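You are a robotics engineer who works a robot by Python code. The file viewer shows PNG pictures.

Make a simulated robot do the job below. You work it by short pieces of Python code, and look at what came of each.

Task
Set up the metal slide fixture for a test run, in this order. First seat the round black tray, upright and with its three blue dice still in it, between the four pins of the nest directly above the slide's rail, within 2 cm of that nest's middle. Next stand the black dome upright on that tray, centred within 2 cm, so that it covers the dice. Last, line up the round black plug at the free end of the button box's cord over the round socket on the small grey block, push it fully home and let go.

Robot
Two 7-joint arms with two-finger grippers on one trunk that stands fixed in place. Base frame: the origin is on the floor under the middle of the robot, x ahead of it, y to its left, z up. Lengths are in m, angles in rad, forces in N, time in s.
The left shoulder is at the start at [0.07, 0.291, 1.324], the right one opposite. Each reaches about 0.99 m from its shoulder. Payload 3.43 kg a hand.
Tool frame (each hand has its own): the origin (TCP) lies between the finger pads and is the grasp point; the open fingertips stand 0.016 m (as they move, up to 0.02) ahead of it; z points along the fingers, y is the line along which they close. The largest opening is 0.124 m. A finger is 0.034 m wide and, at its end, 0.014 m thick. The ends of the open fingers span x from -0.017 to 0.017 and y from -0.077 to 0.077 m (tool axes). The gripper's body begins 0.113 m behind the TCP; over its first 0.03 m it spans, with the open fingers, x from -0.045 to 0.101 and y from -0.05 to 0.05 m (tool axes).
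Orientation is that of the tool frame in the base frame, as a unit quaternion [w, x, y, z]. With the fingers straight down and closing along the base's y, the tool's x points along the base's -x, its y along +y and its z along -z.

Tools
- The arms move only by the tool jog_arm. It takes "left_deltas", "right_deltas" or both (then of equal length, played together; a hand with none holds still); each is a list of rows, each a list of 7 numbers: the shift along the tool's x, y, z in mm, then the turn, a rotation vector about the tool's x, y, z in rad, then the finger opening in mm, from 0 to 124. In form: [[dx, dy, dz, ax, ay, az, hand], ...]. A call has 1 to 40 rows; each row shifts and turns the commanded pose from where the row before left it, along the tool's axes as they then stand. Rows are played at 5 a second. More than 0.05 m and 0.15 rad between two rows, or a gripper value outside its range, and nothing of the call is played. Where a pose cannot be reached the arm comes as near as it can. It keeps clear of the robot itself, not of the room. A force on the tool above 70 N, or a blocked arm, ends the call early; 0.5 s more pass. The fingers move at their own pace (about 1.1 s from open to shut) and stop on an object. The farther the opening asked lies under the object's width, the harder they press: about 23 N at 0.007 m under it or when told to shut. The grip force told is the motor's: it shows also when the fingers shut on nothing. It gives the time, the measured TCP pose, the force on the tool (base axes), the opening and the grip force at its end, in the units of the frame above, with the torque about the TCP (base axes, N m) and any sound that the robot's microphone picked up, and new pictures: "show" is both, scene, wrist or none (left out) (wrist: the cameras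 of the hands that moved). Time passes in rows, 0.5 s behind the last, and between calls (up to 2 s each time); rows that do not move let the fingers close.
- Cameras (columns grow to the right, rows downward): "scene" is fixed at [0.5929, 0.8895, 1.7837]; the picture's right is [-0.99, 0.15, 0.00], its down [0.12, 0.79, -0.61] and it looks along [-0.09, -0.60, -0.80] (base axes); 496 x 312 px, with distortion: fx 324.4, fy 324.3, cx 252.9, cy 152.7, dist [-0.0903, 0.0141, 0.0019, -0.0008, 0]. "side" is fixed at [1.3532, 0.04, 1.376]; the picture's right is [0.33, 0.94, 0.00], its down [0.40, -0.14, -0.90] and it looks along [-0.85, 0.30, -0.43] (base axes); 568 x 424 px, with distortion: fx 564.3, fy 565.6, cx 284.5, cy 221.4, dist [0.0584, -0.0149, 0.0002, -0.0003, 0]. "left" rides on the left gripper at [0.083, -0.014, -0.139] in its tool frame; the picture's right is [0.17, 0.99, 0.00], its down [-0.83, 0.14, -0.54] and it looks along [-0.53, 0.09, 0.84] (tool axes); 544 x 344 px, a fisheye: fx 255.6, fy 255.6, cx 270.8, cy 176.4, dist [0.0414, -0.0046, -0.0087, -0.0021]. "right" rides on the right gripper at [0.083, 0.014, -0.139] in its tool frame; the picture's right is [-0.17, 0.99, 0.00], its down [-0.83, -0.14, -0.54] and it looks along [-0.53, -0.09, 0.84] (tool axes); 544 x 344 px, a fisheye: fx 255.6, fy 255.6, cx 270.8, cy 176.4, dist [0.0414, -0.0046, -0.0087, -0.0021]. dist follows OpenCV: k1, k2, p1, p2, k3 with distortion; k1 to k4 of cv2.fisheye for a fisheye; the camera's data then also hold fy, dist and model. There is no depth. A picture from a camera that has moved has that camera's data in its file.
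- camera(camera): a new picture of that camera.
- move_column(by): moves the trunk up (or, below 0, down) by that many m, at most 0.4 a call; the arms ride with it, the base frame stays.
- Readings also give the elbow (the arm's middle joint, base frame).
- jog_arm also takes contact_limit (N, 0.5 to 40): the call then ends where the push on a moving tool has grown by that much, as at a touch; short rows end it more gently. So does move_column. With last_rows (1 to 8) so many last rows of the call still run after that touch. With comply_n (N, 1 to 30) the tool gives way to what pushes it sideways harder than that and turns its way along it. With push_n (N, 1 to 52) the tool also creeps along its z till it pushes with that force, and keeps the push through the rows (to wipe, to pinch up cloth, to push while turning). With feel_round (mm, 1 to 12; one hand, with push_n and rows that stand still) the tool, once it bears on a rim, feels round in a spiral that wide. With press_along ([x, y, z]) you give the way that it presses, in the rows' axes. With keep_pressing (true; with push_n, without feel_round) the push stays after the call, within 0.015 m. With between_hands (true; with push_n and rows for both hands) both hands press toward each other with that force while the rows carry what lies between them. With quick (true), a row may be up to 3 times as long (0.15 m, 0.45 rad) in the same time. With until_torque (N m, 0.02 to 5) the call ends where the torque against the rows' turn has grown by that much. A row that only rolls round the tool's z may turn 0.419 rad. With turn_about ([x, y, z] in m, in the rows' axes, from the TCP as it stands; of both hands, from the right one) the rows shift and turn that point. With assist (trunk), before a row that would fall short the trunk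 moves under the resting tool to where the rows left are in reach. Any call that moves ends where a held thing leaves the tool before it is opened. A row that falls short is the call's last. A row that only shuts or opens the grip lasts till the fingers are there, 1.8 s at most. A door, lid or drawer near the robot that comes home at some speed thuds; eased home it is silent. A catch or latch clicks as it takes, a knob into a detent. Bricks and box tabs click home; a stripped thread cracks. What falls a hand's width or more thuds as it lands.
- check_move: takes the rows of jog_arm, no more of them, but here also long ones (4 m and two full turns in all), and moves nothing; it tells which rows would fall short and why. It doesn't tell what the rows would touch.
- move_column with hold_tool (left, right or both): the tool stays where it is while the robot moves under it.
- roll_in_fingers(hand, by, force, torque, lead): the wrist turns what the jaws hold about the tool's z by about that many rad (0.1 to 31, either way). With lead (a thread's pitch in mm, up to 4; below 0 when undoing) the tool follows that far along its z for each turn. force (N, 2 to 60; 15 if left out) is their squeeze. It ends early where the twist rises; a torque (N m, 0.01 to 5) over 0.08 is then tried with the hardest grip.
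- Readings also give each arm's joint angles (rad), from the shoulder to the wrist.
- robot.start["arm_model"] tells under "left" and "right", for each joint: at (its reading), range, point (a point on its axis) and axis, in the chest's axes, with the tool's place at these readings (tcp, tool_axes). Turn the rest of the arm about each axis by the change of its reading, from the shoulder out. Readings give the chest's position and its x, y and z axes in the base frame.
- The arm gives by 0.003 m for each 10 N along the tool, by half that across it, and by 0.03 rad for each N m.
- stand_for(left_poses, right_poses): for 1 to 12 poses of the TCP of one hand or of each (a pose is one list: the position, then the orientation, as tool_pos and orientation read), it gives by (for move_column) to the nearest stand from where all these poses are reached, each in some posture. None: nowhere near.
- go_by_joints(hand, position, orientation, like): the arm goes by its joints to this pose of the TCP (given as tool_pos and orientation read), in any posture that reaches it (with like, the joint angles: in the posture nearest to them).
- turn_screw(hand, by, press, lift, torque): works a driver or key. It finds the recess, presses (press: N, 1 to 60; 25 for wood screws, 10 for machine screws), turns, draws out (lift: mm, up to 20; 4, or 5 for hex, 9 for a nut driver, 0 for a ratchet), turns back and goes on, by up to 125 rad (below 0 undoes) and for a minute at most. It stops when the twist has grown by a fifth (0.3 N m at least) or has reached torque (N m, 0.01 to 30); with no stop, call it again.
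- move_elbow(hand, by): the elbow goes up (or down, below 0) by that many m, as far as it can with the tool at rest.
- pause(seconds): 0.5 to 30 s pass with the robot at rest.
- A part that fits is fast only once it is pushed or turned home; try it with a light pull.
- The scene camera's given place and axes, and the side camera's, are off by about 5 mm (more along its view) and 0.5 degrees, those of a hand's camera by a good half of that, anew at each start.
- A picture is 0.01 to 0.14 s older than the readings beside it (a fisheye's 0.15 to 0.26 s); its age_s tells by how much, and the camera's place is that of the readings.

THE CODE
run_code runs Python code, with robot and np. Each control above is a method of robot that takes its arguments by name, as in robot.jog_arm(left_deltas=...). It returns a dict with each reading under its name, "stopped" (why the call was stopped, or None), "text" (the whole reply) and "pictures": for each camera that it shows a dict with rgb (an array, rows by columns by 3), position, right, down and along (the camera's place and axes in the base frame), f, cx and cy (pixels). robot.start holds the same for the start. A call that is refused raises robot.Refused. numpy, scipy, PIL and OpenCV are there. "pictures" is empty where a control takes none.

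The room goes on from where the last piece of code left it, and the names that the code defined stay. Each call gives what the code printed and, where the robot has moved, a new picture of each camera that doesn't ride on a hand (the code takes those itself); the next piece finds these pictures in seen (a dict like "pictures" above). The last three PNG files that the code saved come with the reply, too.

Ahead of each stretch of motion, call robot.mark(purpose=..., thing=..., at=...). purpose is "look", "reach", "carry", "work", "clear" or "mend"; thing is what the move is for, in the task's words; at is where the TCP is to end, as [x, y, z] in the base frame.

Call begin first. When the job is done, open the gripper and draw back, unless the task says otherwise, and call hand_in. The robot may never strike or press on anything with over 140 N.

Request:
begin()

```text
The code runs in /workdir/runs/start0.
time_s: 0.0
left_tool_pos: [0.4844, 0.5184, 1.0731]
left_orientation: [0.0, 0.001, 1.0, -0.001]
left_force: [-0.5, -0.6, -0.7]
left_wrist_torque: [0.02, 0.01, 0.02]
left_gripper_width: 0.1238
left_grip_force: 0.0
left_joint angles: [-0.237, 2.135, 0.501, 1.861, -1.201, 0.339, 2.244]
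left_elbow: [0.2286, 0.6085, 1.4785]
right_tool_pos: [0.4268, 0.0701, 1.2445]
right_orientation: [0.002, 0.003, 1.0, 0.0]
right_force: [-0.1, 0.4, 0.1]
right_wrist_torque: [-0.01, 0.02, 0.0]
right_gripper_width: 0.1241
right_grip_force: 0.0
right_joint angles: [2.676, -0.122, -1.602, 1.548, -1.461, 0.66, -3.011]
right_elbow: [0.3648, -0.2122, 1.557]
trunk travel left (down, up): [-0.478, 0.113]
chest position: [0.0501, 0.0004, 1.3324]
chest axes: [[0.9055, -0.0002, -0.4243], [0.0002, 1.0, 0.0], [0.4243, -0.0001, 0.9055]]
at 0 s; pictures: scene, side
```

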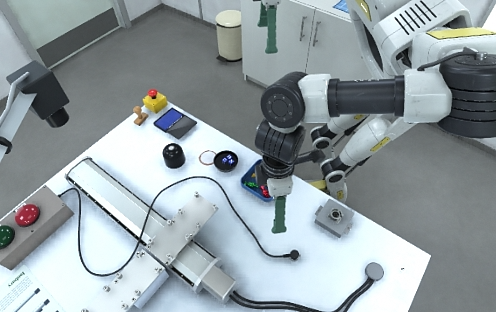

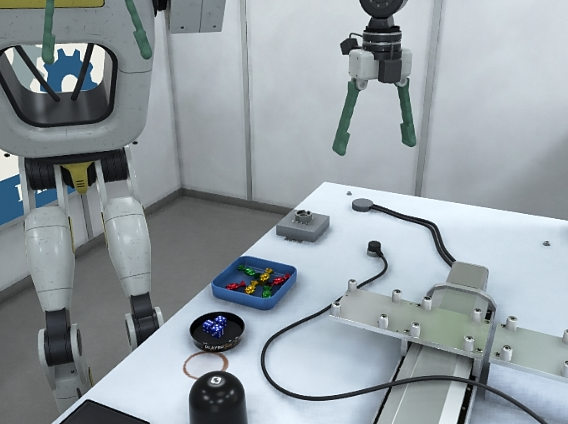

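```python
import cv2, json
from PIL import Image
print(robot.start.keys())
print(robot.start['text'] if 'text' in robot.start else None)
print(robot.start['arm_model'])
P={}
for c in ['scene','side','left','right']:
    r=robot.camera(camera=c)
    P[c]=r['pictures'][c]
    print(c,{k:v for k,v in P[c].items() if k!='rgb'})
def save(img,name,s=1):
    im=Image.fromarray(img)
    if s!=1: im=im.resize((int(im.width*s),int(im.height*s)),Image.LANCZOS)
    im.save(name)
save(P['scene']['rgb'],'scene.png',3);save(P['side']['rgb'],'side.png',2.5);save(P['left']['rgb'],'left.png',2.5);
```

```text
dict_keys(['stopped', 'text', 'time_s', 'left_tool_pos', 'left_orientation', 'left_force', 'left_wrist_torque', 'left_gripper_width', 'left_grip_force', 'left_joint angles', 'left_elbow', 'right_tool_pos', 'right_orientation', 'right_force', 'right_wrist_torque', 'right_gripper_width', 'right_grip_force', 'right_joint angles', 'right_elbow', 'trunk travel left (down, up)', 'chest position', 'chest axes', 'pictures', 'arm_model'])
time_s: 0.0
left_tool_pos: [0.4844, 0.5184, 1.0731]
left_orientation: [0.0, 0.001, 1.0, -0.001]
left_force: [-0.5, -0.6, -0.7]
left_wrist_torque: [0.02, 0.01, 0.02]
left_gripper_width: 0.1238
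left_grip_force: 0.0
left_joint angles: [-0.237, 2.135, 0.501, 1.861, -1.201, 0.339, 2.244]
left_elbow: [0.2286, 0.6085, 1.4785]
right_tool_pos: [0.4268, 0.0701, 1.2445]
right_orientation: [0.002, 0.003, 1.0, 0.0]
right_force: [-0.1, 0.4, 0.1]
right_wrist_torque: [-0.01, 0.02, 0.0]
right_gripper_width: 0.1241
right_grip_force: 0.0
right_joint angles: [2.676, -0.122, -1.602, 1.548, -1.461, 0.66, -3.011]
right_elbow: [0.3648, -0.2122, 1.557]
trunk travel left (down, up): [-0.478, 0.113]
chest position: [0.0501, 0.0004, 1.3324]
chest axes: [[0.9055, -0.0002, -0.4243], [0.0002, 1.0, 0.0], [0.4243, -0.0001, 0.9055]]
{'left': {'at': [-0.23736, 2.13401, 0.50039, 1.86104, -1.20009, 0.33912, 2.24502], 'range': [[-1.15192, 2.96706], [-0.40143, 2.56563], [-2.56563, 2.56563], [0.03491, 2.51327], [-1.46608, 1.46608], [-2.00713, 2.00713], [-3.00197, 3.00197]], 'point': [[0.02, 0.216, 0.0], [0.02, 0.291, 0.0], [0.0345, 0.3886, 0.0599], [0.0988, 0.6081, 0.2057], [0.3512, 0.4978, 0.2321], [0.3984, 0.5186, 0.1706], [0.4218, 0.5186, 0.1208]], 'axis': [[0.0, -1.0, 0.0], [0.972, 0.0, -0.2351], [-0.1255, -0.8455, -0.5189], [0.2919, 0.4685, -0.8339], [-0.3917, -0.7368, -0.551], [-0.7076, 0.624, -0.3315], [-0.4244, -0.0001, 0.9055]], 'slides': [False, False, False, False, False, False, False], 'tcp': [0.5024, 0.5187, -0.0512], 'tool_axes': [[-0.9055, -0.0003, -0.4244], [-0.0004, 1.0, 0.0], [0.4244, 0.0001, -0.9055]]}, 'right': {'at': [2.67489, -0.12165, -1.60151, 1.54811, -1.45997, 0.65904, -3.00999], 'range': [[-1.15192, 2.96706], [-0.40143, 2.56563], [-2.56563, 2.56563], [0.03491, 2.51327], [-1.46608, 1.46608], [-2.00713, 2.00713], [-3.00197, 3.00197]], 'point': [[0.02, -0.2161, 0.0], [0.02, -0.291, 0.0], [0.0716, -0.277, 0.1023], [0.191, -0.2124, 0.3372], [0.2007, 0.0642, 0.3377], [0.2719, 0.0706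, 0.3012], [0.2954, 0.0707, 0.2515]], 'axis': [[0.0, -1.0, 0.0], [0.893, 0.0, -0.45], [0.4467, 0.1213, 0.8864], [-0.8943, 0.0305, 0.4464], [0.4472, 0.0987, 0.889], [-0.1157, 0.9919, -0.0519], [0.4274, 0.0025, -0.9041]], 'slides': [False, False, False, False, False, False, False], 'tcp': [0.3766, 0.0712, 0.0797], 'tool_axes': [[-0.9041, 0.0045, -0.4274], [0.003, 1.0, 0.0042], [0.4274, 0.0025, -0.9041]]}}
scene {'position': array([0.5929, 0.8895, 1.7837]), 'right': array([-0.9885,  0.1513,  0.    ]), 'down': array([ 0.1205,  0.787 , -0.6051]), 'along': array([-0.0916, -0.5981, -0.7961]), 'f': 324.4, 'cx': 252.9, 'cy': 152.7, 'fy': 324.3, 'dist': array([-0.0903,  0.0141,  0.0019, -0.0008,  0.    ]), 'model': 'radial', 'age_s': 0.045}
side {'position': array([1.3532, 0.04  , 1.376 ]), 'right': array([0.3327, 0.943 , 0.    ]), 'down': array([ 0.4013, -0.1416, -0.9049]), 'along': array([-0.8534,  0.3011, -0.4256]), 'f': 564.3, 'cx': 284.5, 'cy': 221.4, 'fy': 565.6, 'dist': array([ 0.0584, -0.0149,  0.0002, -0.0003,  0.    ]), 'model': 'radial', 'age_s': 0.019}
left {'position': array([0.4013, 0.5042, 1.2117]), 'right': array([-1.651e-01,  9.863e-01, -3.000e-04]), 'down': array([0.8305, 0.1392, 0.5392]), 'along': array([ 0.5318,  0.0888, -0.8422]), 'f': 255.6, 'cx': 270.8, 'cy': 176.4, 'fy': 255.6, 'dist': array([ 0.0414, -0.0046, -0.0087, -0.0021]), 'model': 'fisheye', 'age_s': 0.21}
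right {'position': array([0.3429, 0.0851, 1.3828]), 'right': array([0.1701, 0.9854, 0.0019]), 'down': array([ 0.8272, -0.1438,  0.5432]), 'along': array([ 0.5356, -0.0909, -0.8395]), 'f': 255.6, 'cx': 270.8, 'cy': 176.4, 'fy': 255.6, 'dist': array([ 0.0414, -0.0046, -0.0087, -0.0021]), 'model': 'fisheye', 'age_s': 0.209}
at 0 s; pictures: scene.png, side.png, left.png
```

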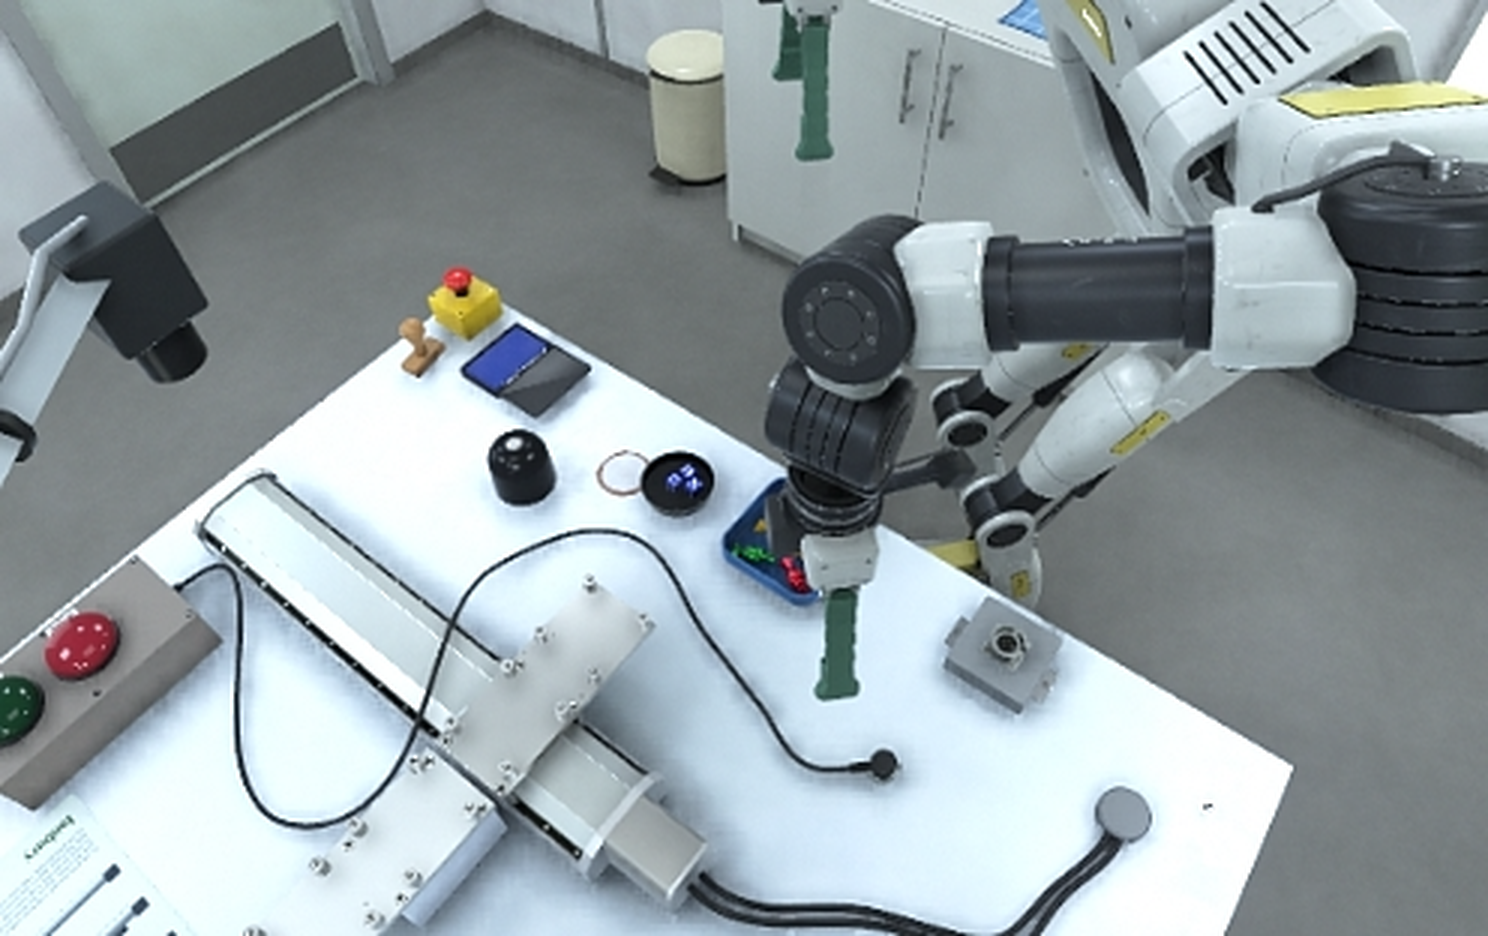

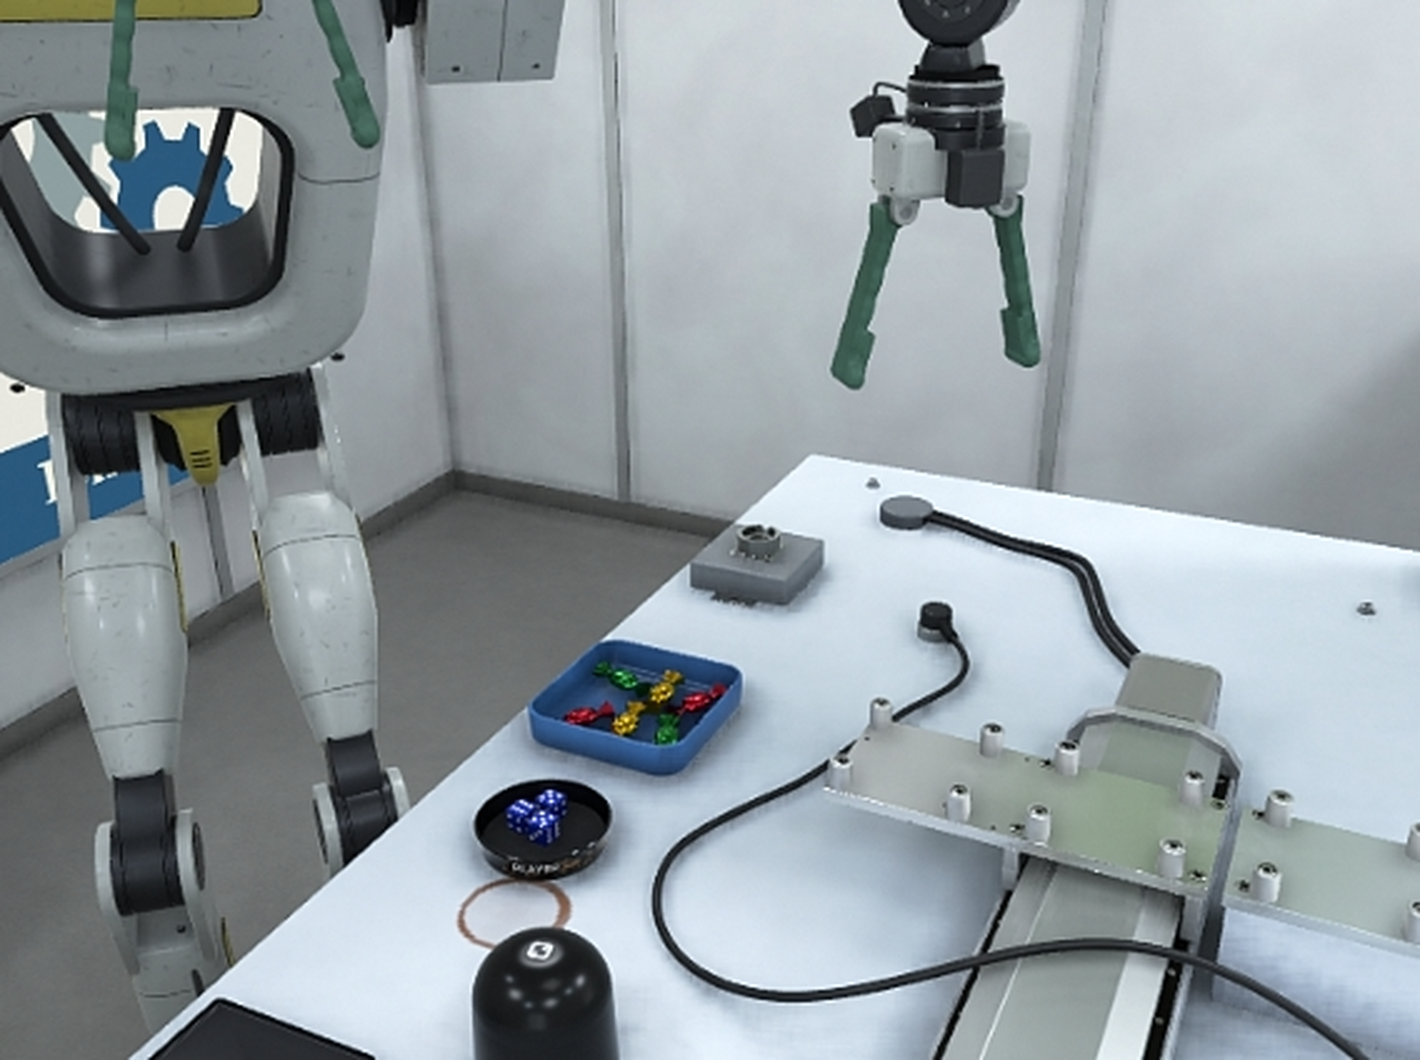

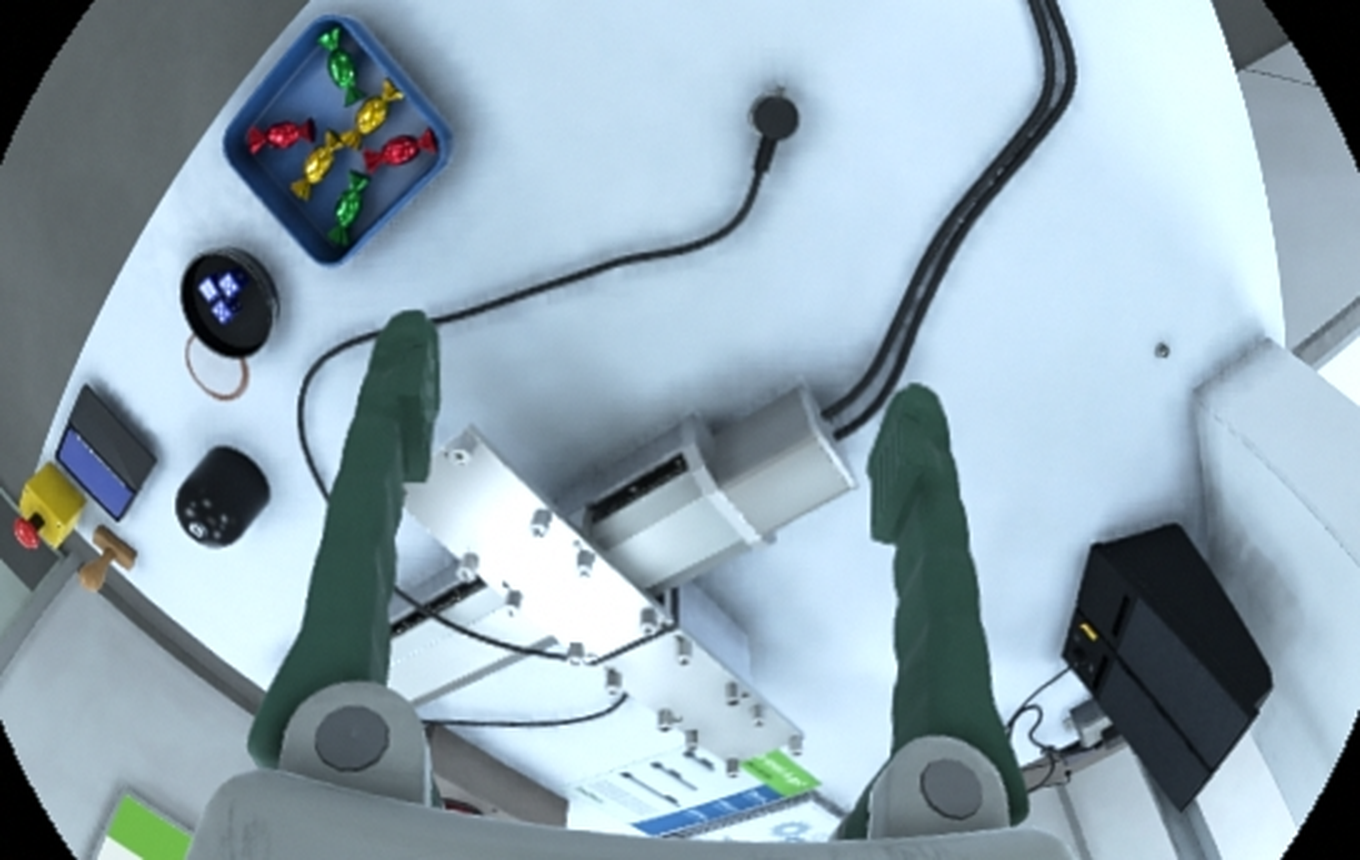

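```python
save(P['right']['rgb'],'right.png',2.5)
def crop(p,box,s,name=None,gamma=1.0,grid=0):
    x0,y0,x1,y1=box
    a=p['rgb'][y0:y1,x0:x1]
    if gamma!=1: a=(255*(a/255.)**gamma).astype(np.uint8)
    a=cv2.resize(a,None,fx=s,fy=s,interpolation=cv2.INTER_CUBIC).copy()
    if grid:
        for x in range((x0//grid+1)*grid,x1,grid):
            X=int((x-x0+0.5)*s); cv2.line(a,(X,0),(X,8),(255,0,0),1); cv2.putText(a,str(x),(X+2,20),0,0.4,(255,0,0),1)
        for y in range((y0//grid+1)*grid,y1,grid):
            Y=int((y-y0+0.5)*s); cv2.line(a,(0,Y),(8,Y),(255,0,0),1); cv2.putText(a,str(y),(10,Y+4),0,0.4,(255,0,0),1)
    if name: Image.fromarray(a).save(name)
    return a
crop(P['scene'],(270,185,370,275),10,'c1.png',grid=10)
crop(P['side'],(265,190,405,280),9,'c2.png',grid=10)
```

```text
at 0 s; pictures: right.png, c1.png, c2.png
```

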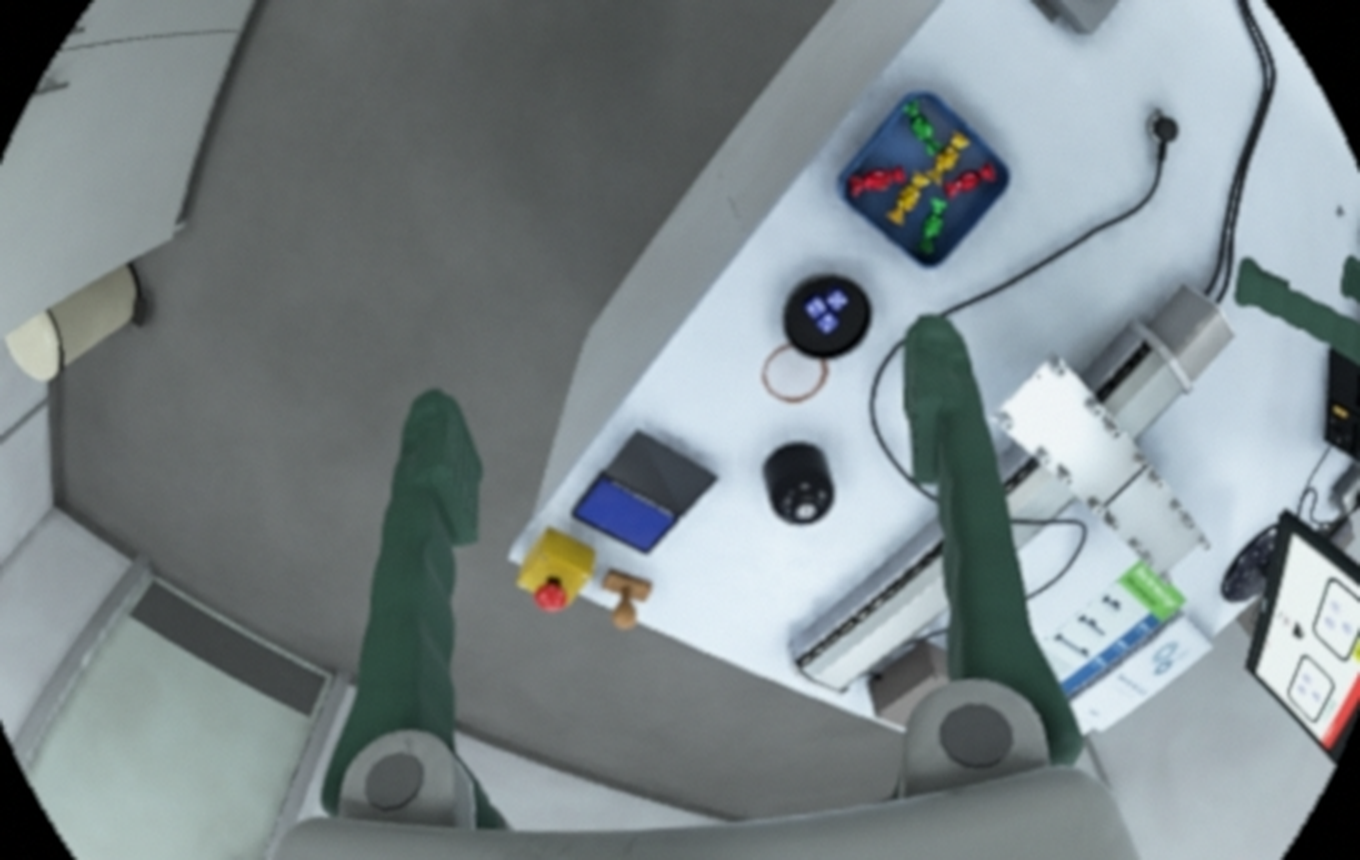

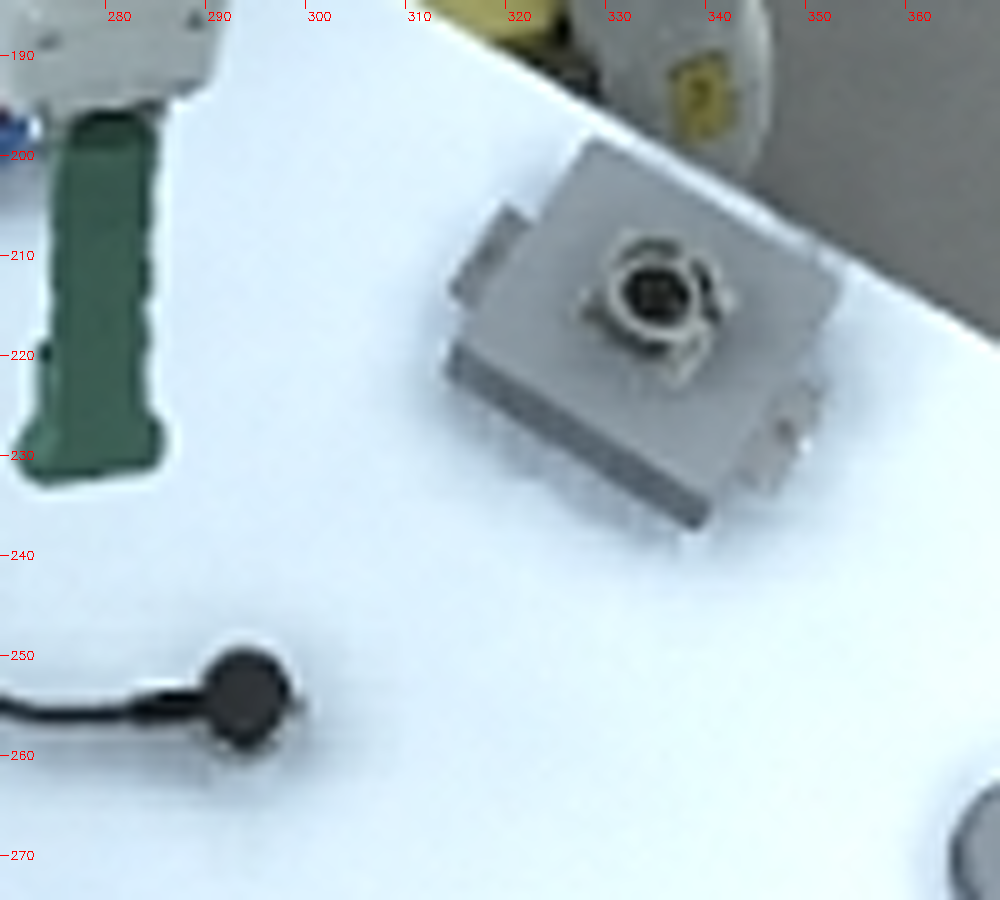

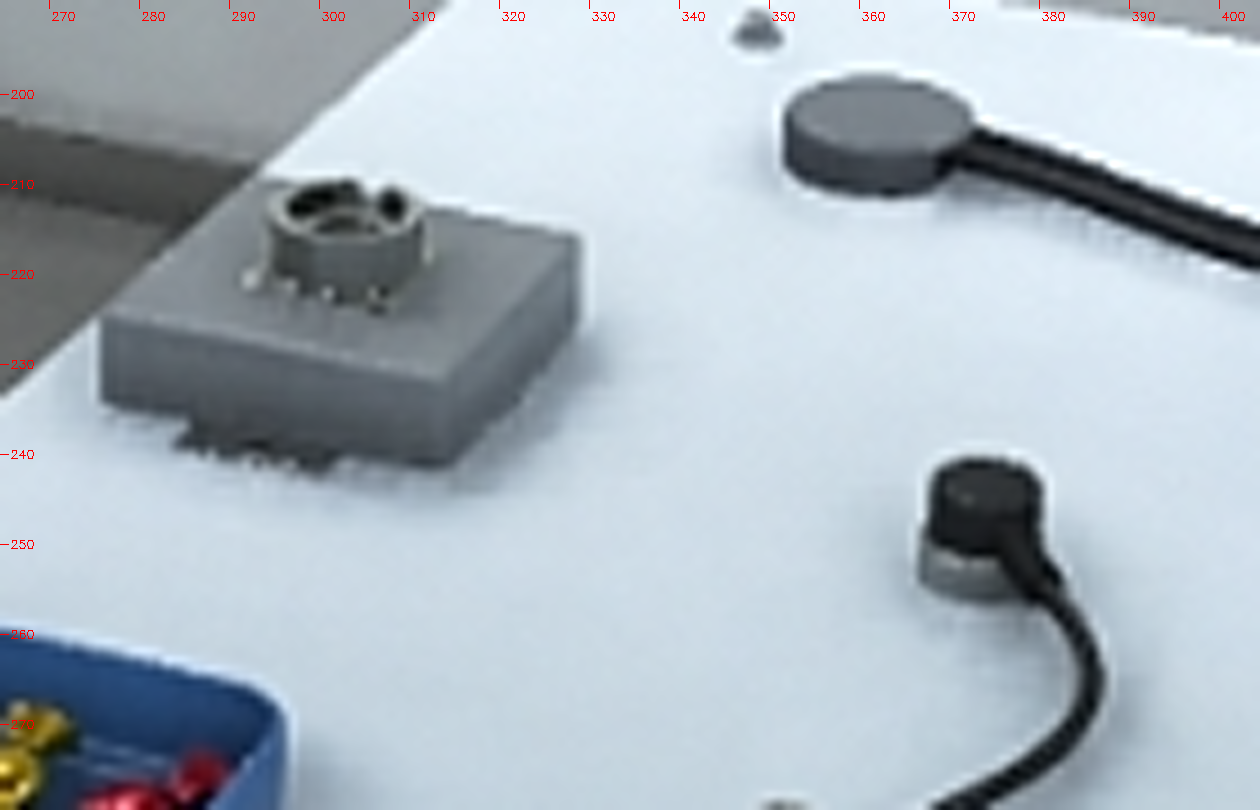

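```python
from scipy.spatial.transform import Rotation as Rot
from scipy.optimize import least_squares
def camR(p): return np.stack([p['right'],p['down'],p['along']],1)
def K_(p): return np.array([[p['f'],0,p['cx']],[0,p['fy'],p['cy']],[0,0,1.]])
def ray(p,uv):
    uv=np.array(uv,float).reshape(-1,1,2)
    if p['model']=='fisheye': n=cv2.fisheye.undistortPoints(uv,K_(p),np.array(p['dist']).reshape(4,1))
    else: n=cv2.undistortPoints(uv,K_(p),np.array(p['dist']))
    n=n.reshape(-1,2); d=np.c_[n,np.ones(len(n))]@camR(p).T
    d/=np.linalg.norm(d,axis=1)[:,None]
    return d if len(d)>1 else d[0]
def proj(p,X):
    X=np.array(X,float).reshape(-1,3); c=(X-p['position'])@camR(p)
    if p['model']=='fisheye':
        r=np.hypot(c[:,0],c[:,1]); th=np.arctan2(r,c[:,2]); k=p['dist']
        td=th*(1+k[0]*th**2+k[1]*th**4+k[2]*th**6+k[3]*th**8)
        uv=np.c_[p['f']*td*c[:,0]/(r+1e-12)+p['cx'],p['fy']*td*c[:,1]/(r+1e-12)+p['cy']]
    else:
        uv=cv2.projectPoints(c,np.zeros(3),np.zeros(3),K_(p),np.array(p['dist']))[0].reshape(-1,2)
    return uv if len(uv)>1 else uv[0]
def onz(p,uv,z):
    d=np.atleast_2d(ray(p,uv)); o=p['position']; X=o+d*((z-o[2])/d[:,2])[:,None]
    return X if len(X)>1 else X[0]
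def tri(obs):
    A=np.zeros((3,3));b=np.zeros(3)
    for p,uv in obs:
        d=ray(p,uv);M=np.eye(3)-np.outer(d,d);A+=M;b+=M@p['position']
    X=np.linalg.solve(A,b)
    return X,[np.round(proj(p,X)-uv,1).tolist() for p,uv in obs]
np.set_printoptions(precision=4,suppress=True)
crop(P['scene'],(90,135,250,312),7,'c1.png',grid=10)
crop(P['side'],(320,265,568,400),6,'c2.png',grid=10)
crop(P['left'],(150,150,340,320),7,'c3.png',grid=10,gamma=2)
```

```text
at 0 s; pictures: c1.png, c2.png, c3.png
```

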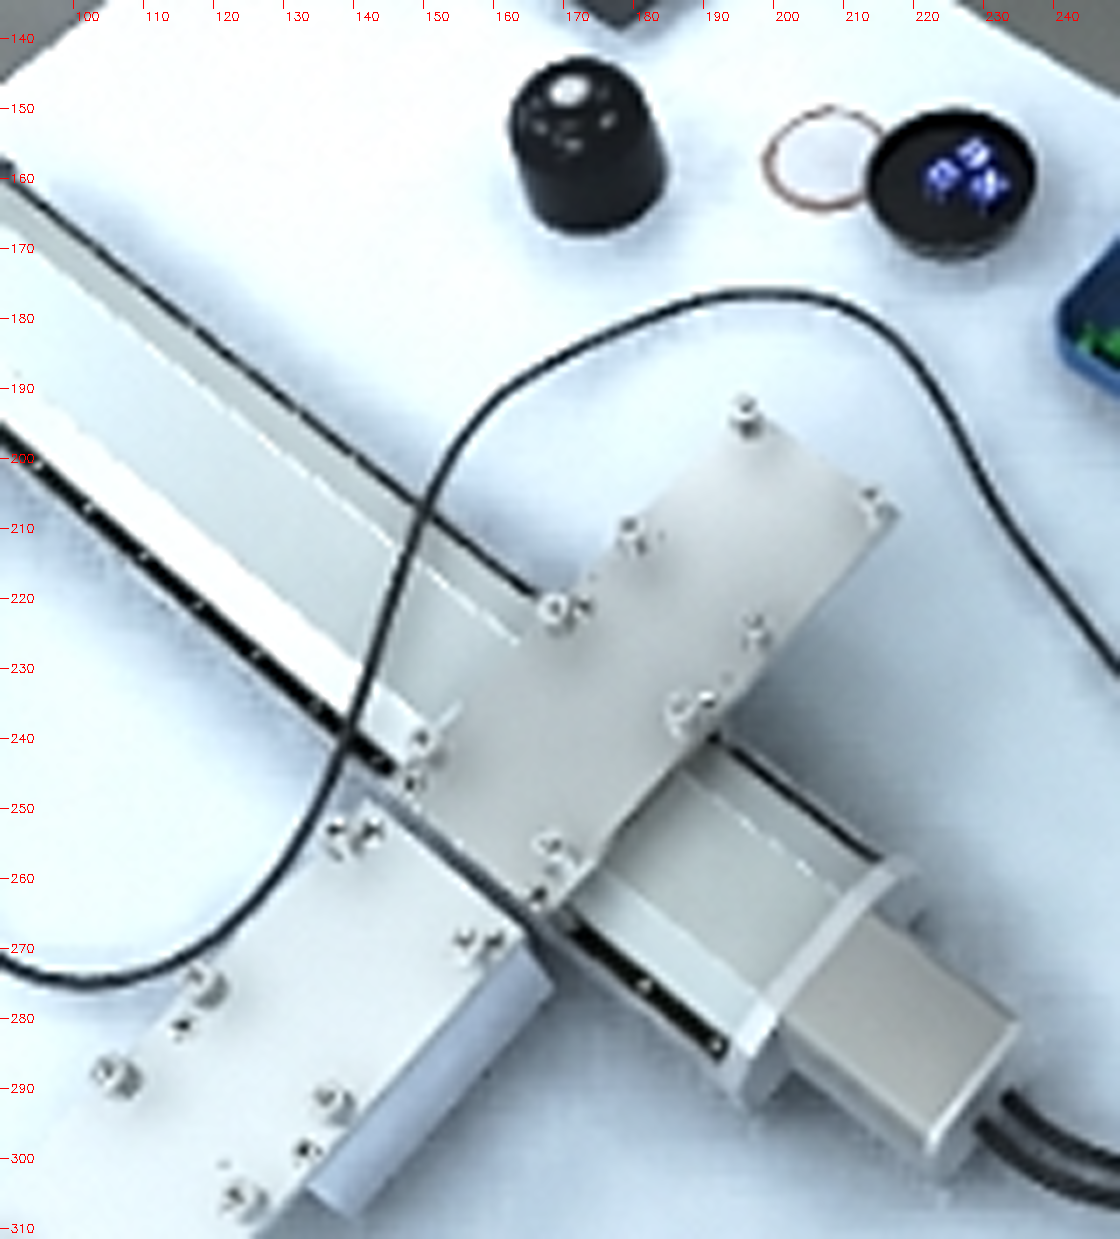

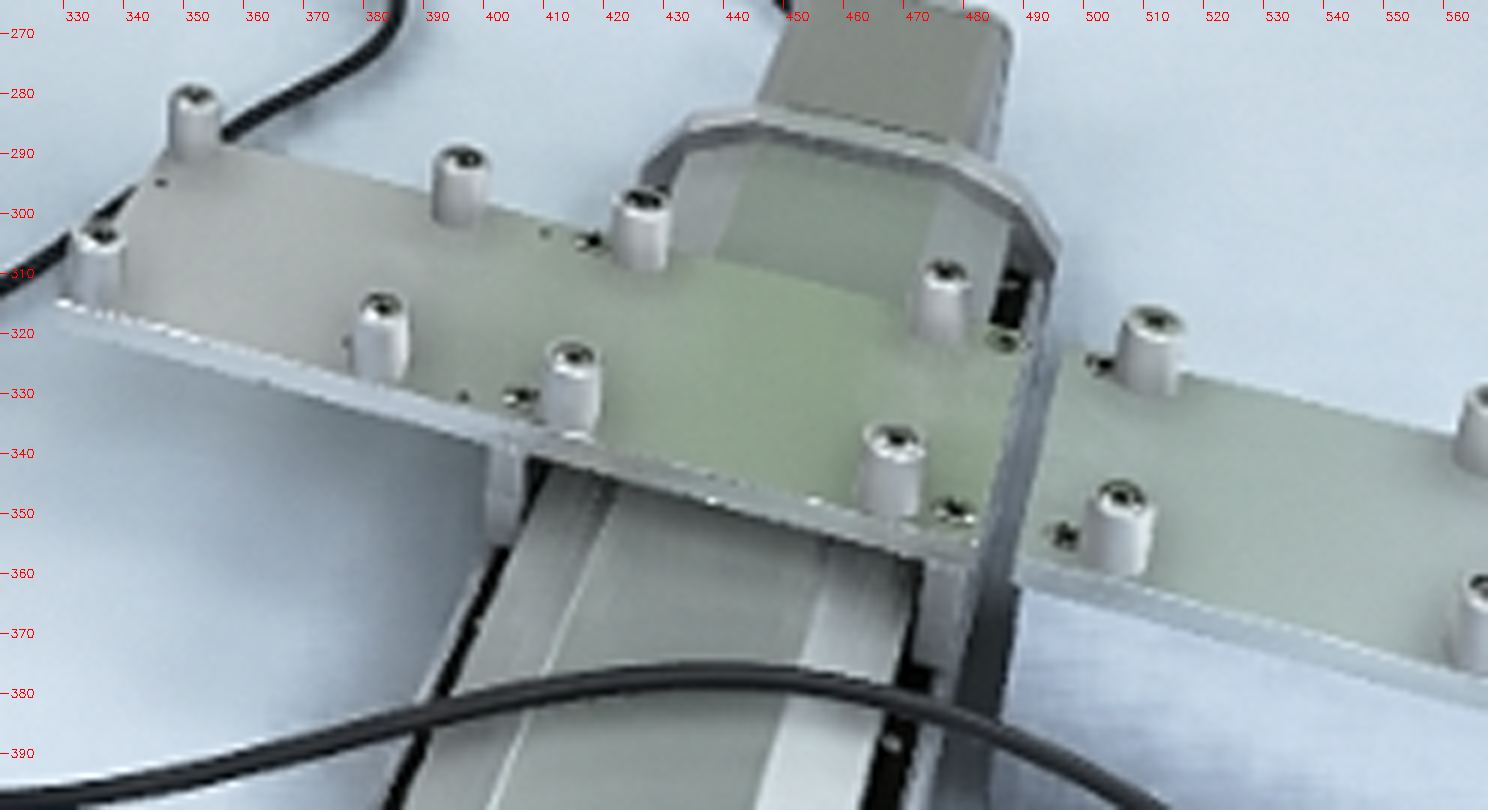

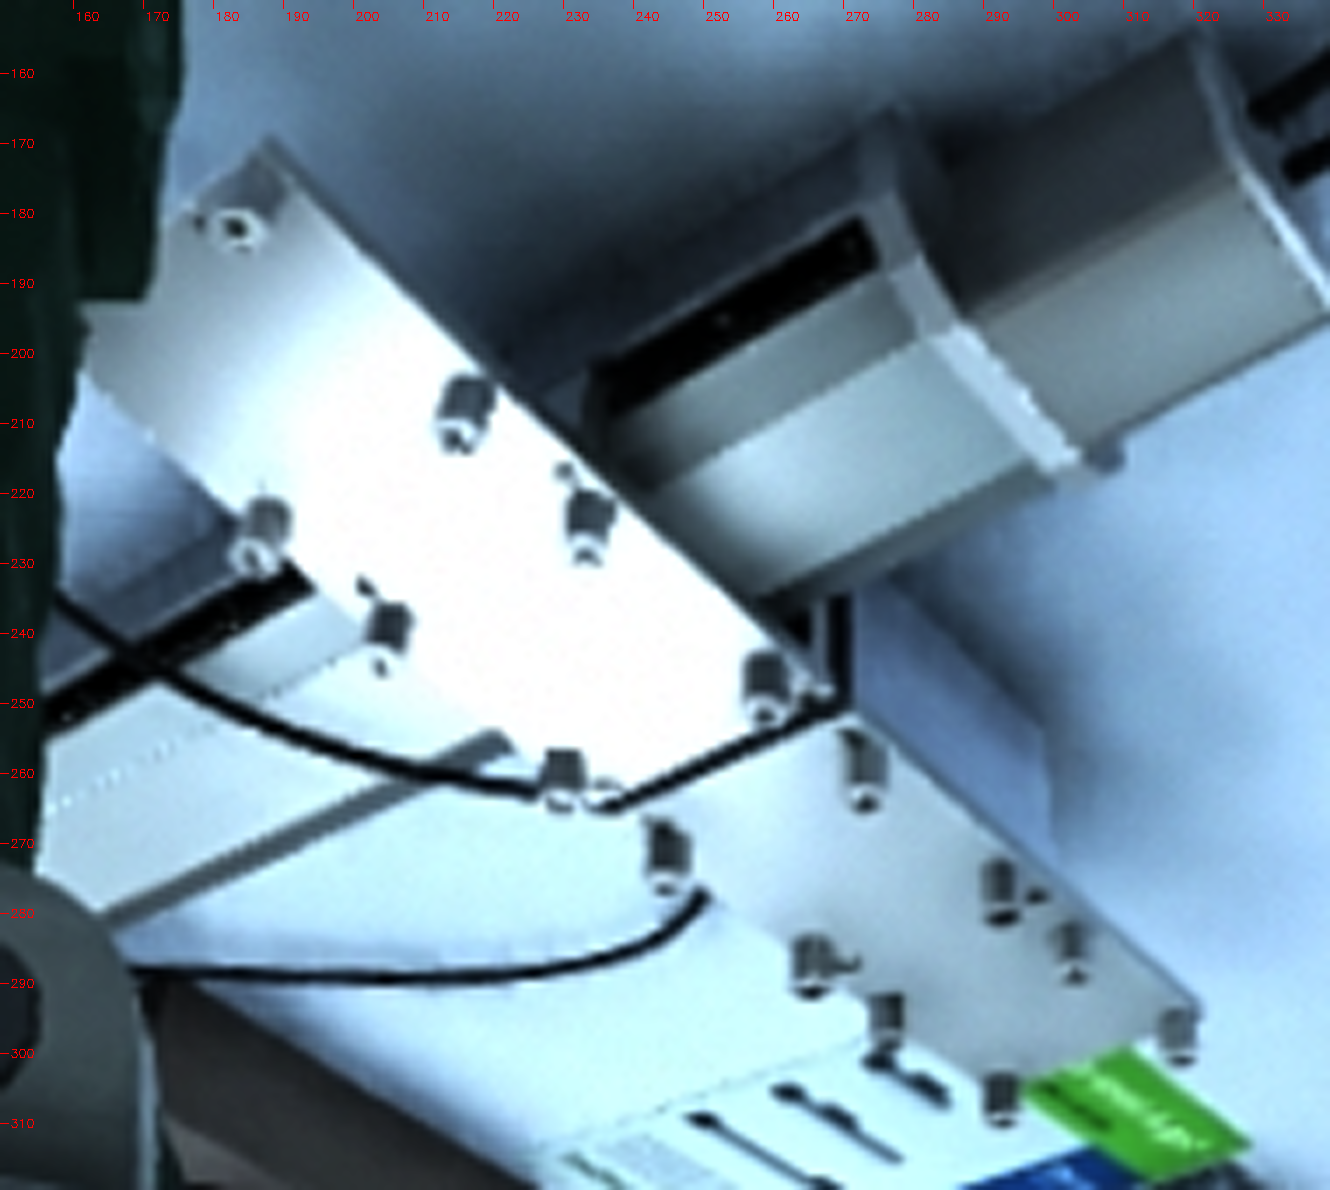

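```python
def c2p(box,s,X,Y): return np.array([box[0]+X/s-0.5,box[1]+Y/s-0.5])
sc=lambda X,Y:(P['scene'],c2p((90,135),7,X,Y))
sd=lambda X,Y:(P['side'],c2p((320,265),6,X,Y))
lf=lambda X,Y:(P['left'],c2p((150,170),7,X,Y))
print(c2p((150,150),7,73,73))
crop(P['side'],(175,300,270,424),9,'c1.png',grid=10,gamma=0.6)
crop(P['left'],(55,85,135,230),8,'c2.png',grid=10,gamma=0.6)
crop(P['right'],(290,95,370,220),8,'c3.png',grid=10,gamma=0.6)
```

```text
[159.9286 159.9286]
at 0 s; pictures: c1.png, c2.png, c3.png
```

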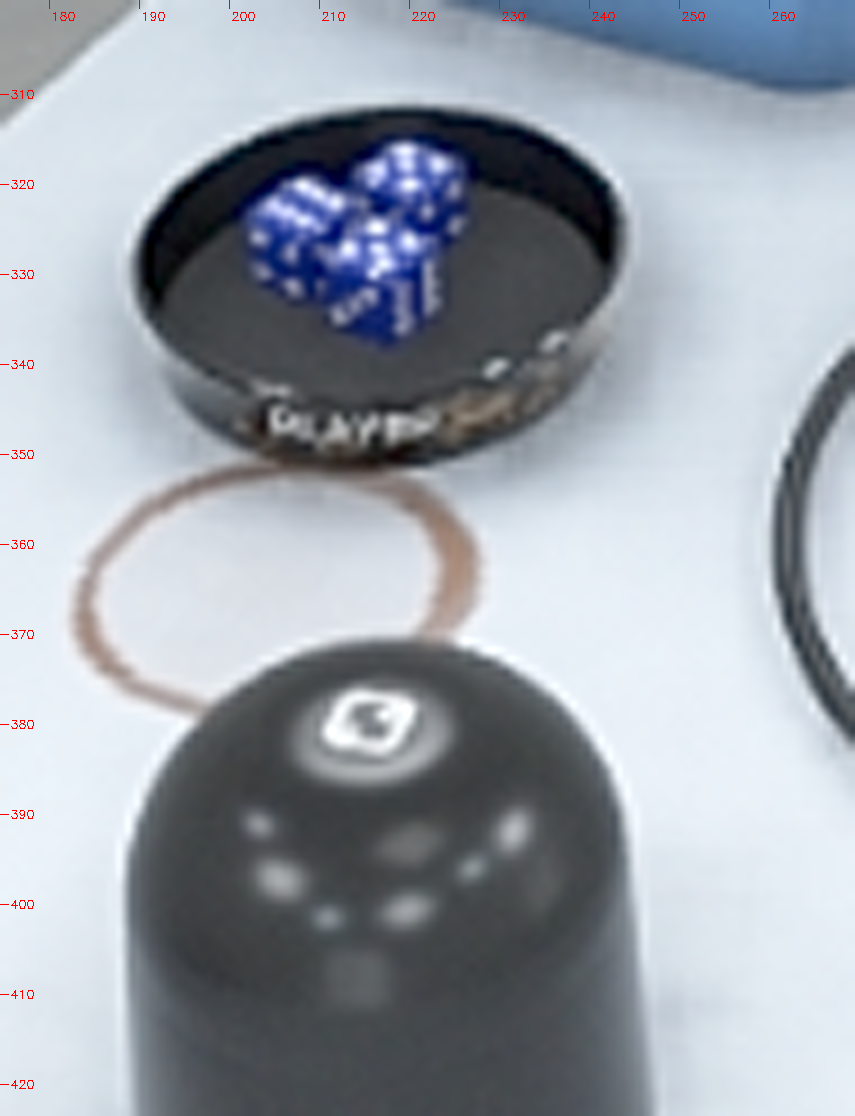

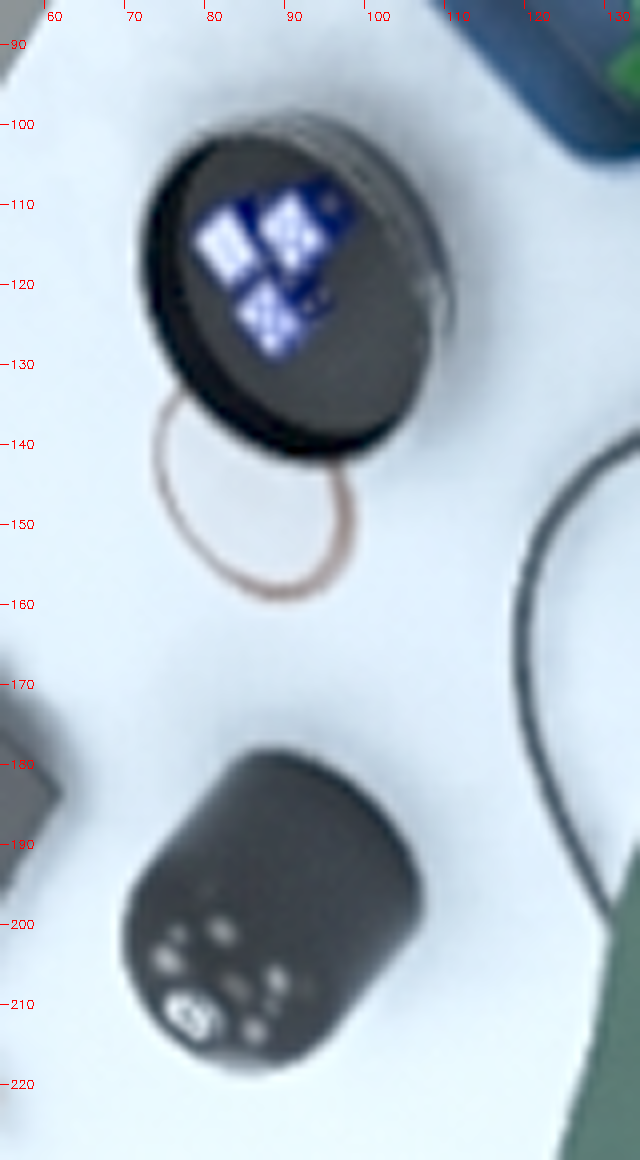

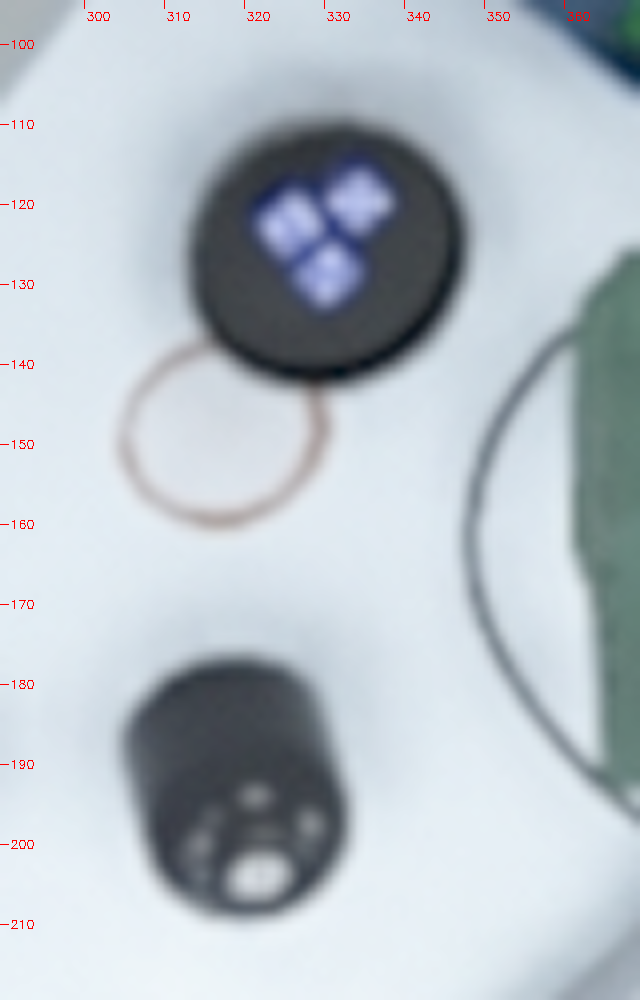

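```python
lf=lambda X,Y:(P['left'],c2p((150,150),7,X,Y))
sd2=lambda X,Y:(P['side'],c2p((175,300),9,X,Y))
lf2=lambda X,Y:(P['left'],c2p((55,85),8,X,Y))
rt2=lambda X,Y:(P['right'],c2p((290,95),8,X,Y))
sc3=lambda X,Y:(P['scene'],c2p((270,185),10,X,Y))
sd3=lambda X,Y:(P['side'],c2p((265,190),9,X,Y))
F=lambda c,X,Y,s:(P[c],c2p((0,0),s,X,Y))
pts={
'pinA':[sc(553,608),sd(574,354),lf(381,664)],
'pinB':[sc(680,711),sd(645,200),lf(586,553)],
'pinC':[sc(552,848),sd(946,271),lf(765,713)],
'pinD':[sc(421,738),sd(896,436),lf(563,798)],
'pinE':[sc(628,530),sd(382,305),lf(251,555)],
'pinF':[sc(755,630),sd(463,157),lf(456,436)],
'pinG':[sc(872,500),sd(195,95),lf(236,228)],
'pinH':[sc(745,411),sd(101,234)],
'pinI':[sc(337,832),sd(1122,495),lf(665,880)],
'pinJ':[sc(467,940),sd(1155,319),lf(865,797)],
'dometop':[sc(569,90),sd2(370,722),lf2(190,1015),rt2(259,876)],
'stain':[sc(829,160),sd2(277,596),rt2(223,432)],
'plugtop':[sc3(246,690),sd3(986,482),F('left',775,118,2.5),F('right',1165,129,2.5)],
'sock':[sc3(657,290),sd3(346,207)],
'disc':[F('scene',1123,812,3),sd3(878,113)],
'screw':[F('scene',1207,805,3),sd3(758,28)],
'screw2':[F('side',1366,606,2.5),F('left',1162,350,2.5),F('right',1340,211,2.5)],
'die1':[sd2(297,203),lf2(225,243),rt2(290,222),sc(975,152)],
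'die2':[sd2(410,165),lf2(291,230),rt2(359,201),sc(988,181)],
'die3':[sd2(378,245),lf2(268,317),rt2(327,273),sc(942,174)],
}
T={}
for k,o in pts.items():
    T[k],e=tri(o); print(k,T[k],e)
N=np.mean([T['pin'+k] for k in 'ABCD'],0);print(N)
for a,b in ['AB','BC','CD','DA','AC','BD']: print(a,b,np.linalg.norm(T['pin'+a]-T['pin'+b]), np.degrees(np.arctan2(*(T['pin'+b]-T['pin'+a])[1::-1])))
```

```text
pinA [0.7769 0.4399 0.8941] [[0.7, 0.6], [-2.1, 0.9], [0.4, 2.0]]
pinB [0.7243 0.493  0.8935] [[0.8, 0.2], [-1.9, 1.2], [0.9, 2.2]]
pinC [0.7773 0.5451 0.8937] [[0.9, 0.4], [-2.0, 1.6], [0.6, 2.3]]
pinD [0.8299 0.492  0.8932] [[1.4, 0.9], [-2.4, 2.1], [0.1, 3.0]]
pinE [0.7436 0.4062 0.8936] [[0.9, 0.3], [-2.1, 1.1], [0.8, 2.4]]
pinF [0.691  0.4597 0.8934] [[0.9, -0.2], [-1.4, 1.3], [1.3, 2.2]]
pinG [0.6378 0.4069 0.8941] [[0.6, 0.2], [-1.6, 0.4], [1.0, 1.8]]
pinH [0.6931 0.3554 0.8966] [[-0.2, 0.4], [-0.8, -0.5]]
pinI [0.8641 0.5264 0.8929] [[1.1, 0.5], [-2.6, 2.2], [0.7, 2.6]]
pinJ [0.811  0.5785 0.8936] [[0.9, 0.7], [-2.7, 1.9], [0.6, 2.6]]
dometop [0.7736 0.1457 0.8754] [[0.5, 1.5], [-2.6, -0.3], [-0.7, 1.3], [-0.0, 0.2]]
stain [0.6512 0.1539 0.8029] [[-0.0, 1.1], [-2.3, -1.3], [-0.0, 0.6]]
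plugtop [0.418  0.5653 0.8246] [[-0.3, -0.3], [-2.2, 1.8], [1.0, 1.2], [1.9, -0.5]]
sock [0.2628 0.4684 0.8483] [[-0.1, 0.3], [-0.3, -0.2]]
disc [0.1918 0.6548 0.8185] [[-0.1, 0.2], [-0.3, -0.1]]
screw [0.0995 0.6616 0.8079] [[-0.2, 0.5], [-0.5, -0.3]]
screw2 [0.5056 0.9331 0.8055] [[-2.6, 2.5], [1.1, 2.0], [0.9, -0.2]]
die1 [0.5722 0.1769 0.8247] [[-1.5, -0.7], [-0.6, 1.1], [-0.1, 0.1], [0.3, 1.1]]
die2 [0.5678 0.1982 0.8256] [[-2.2, -0.8], [-0.7, 1.4], [0.0, -0.1], [0.3, 1.3]]
die3 [0.5903 0.1875 0.8245] [[-1.8, -0.4], [-0.4, 1.2], [0.1, 0.1], [0.4, 0.9]]
[0.7771 0.4925 0.8936]
A B 0.07480420341969152 134.72703985343753
B C 0.0742956325027778 44.448559572690975
C D 0.0747198257961411 -45.25602993695016
D A 0.07432214573815504 -135.48687240078277
A C 0.10517215814356125 89.7833772571087
B D 0.10564033176941792 -0.5654782514632566
at 0 s; pictures: none, as the robot has not moved
```

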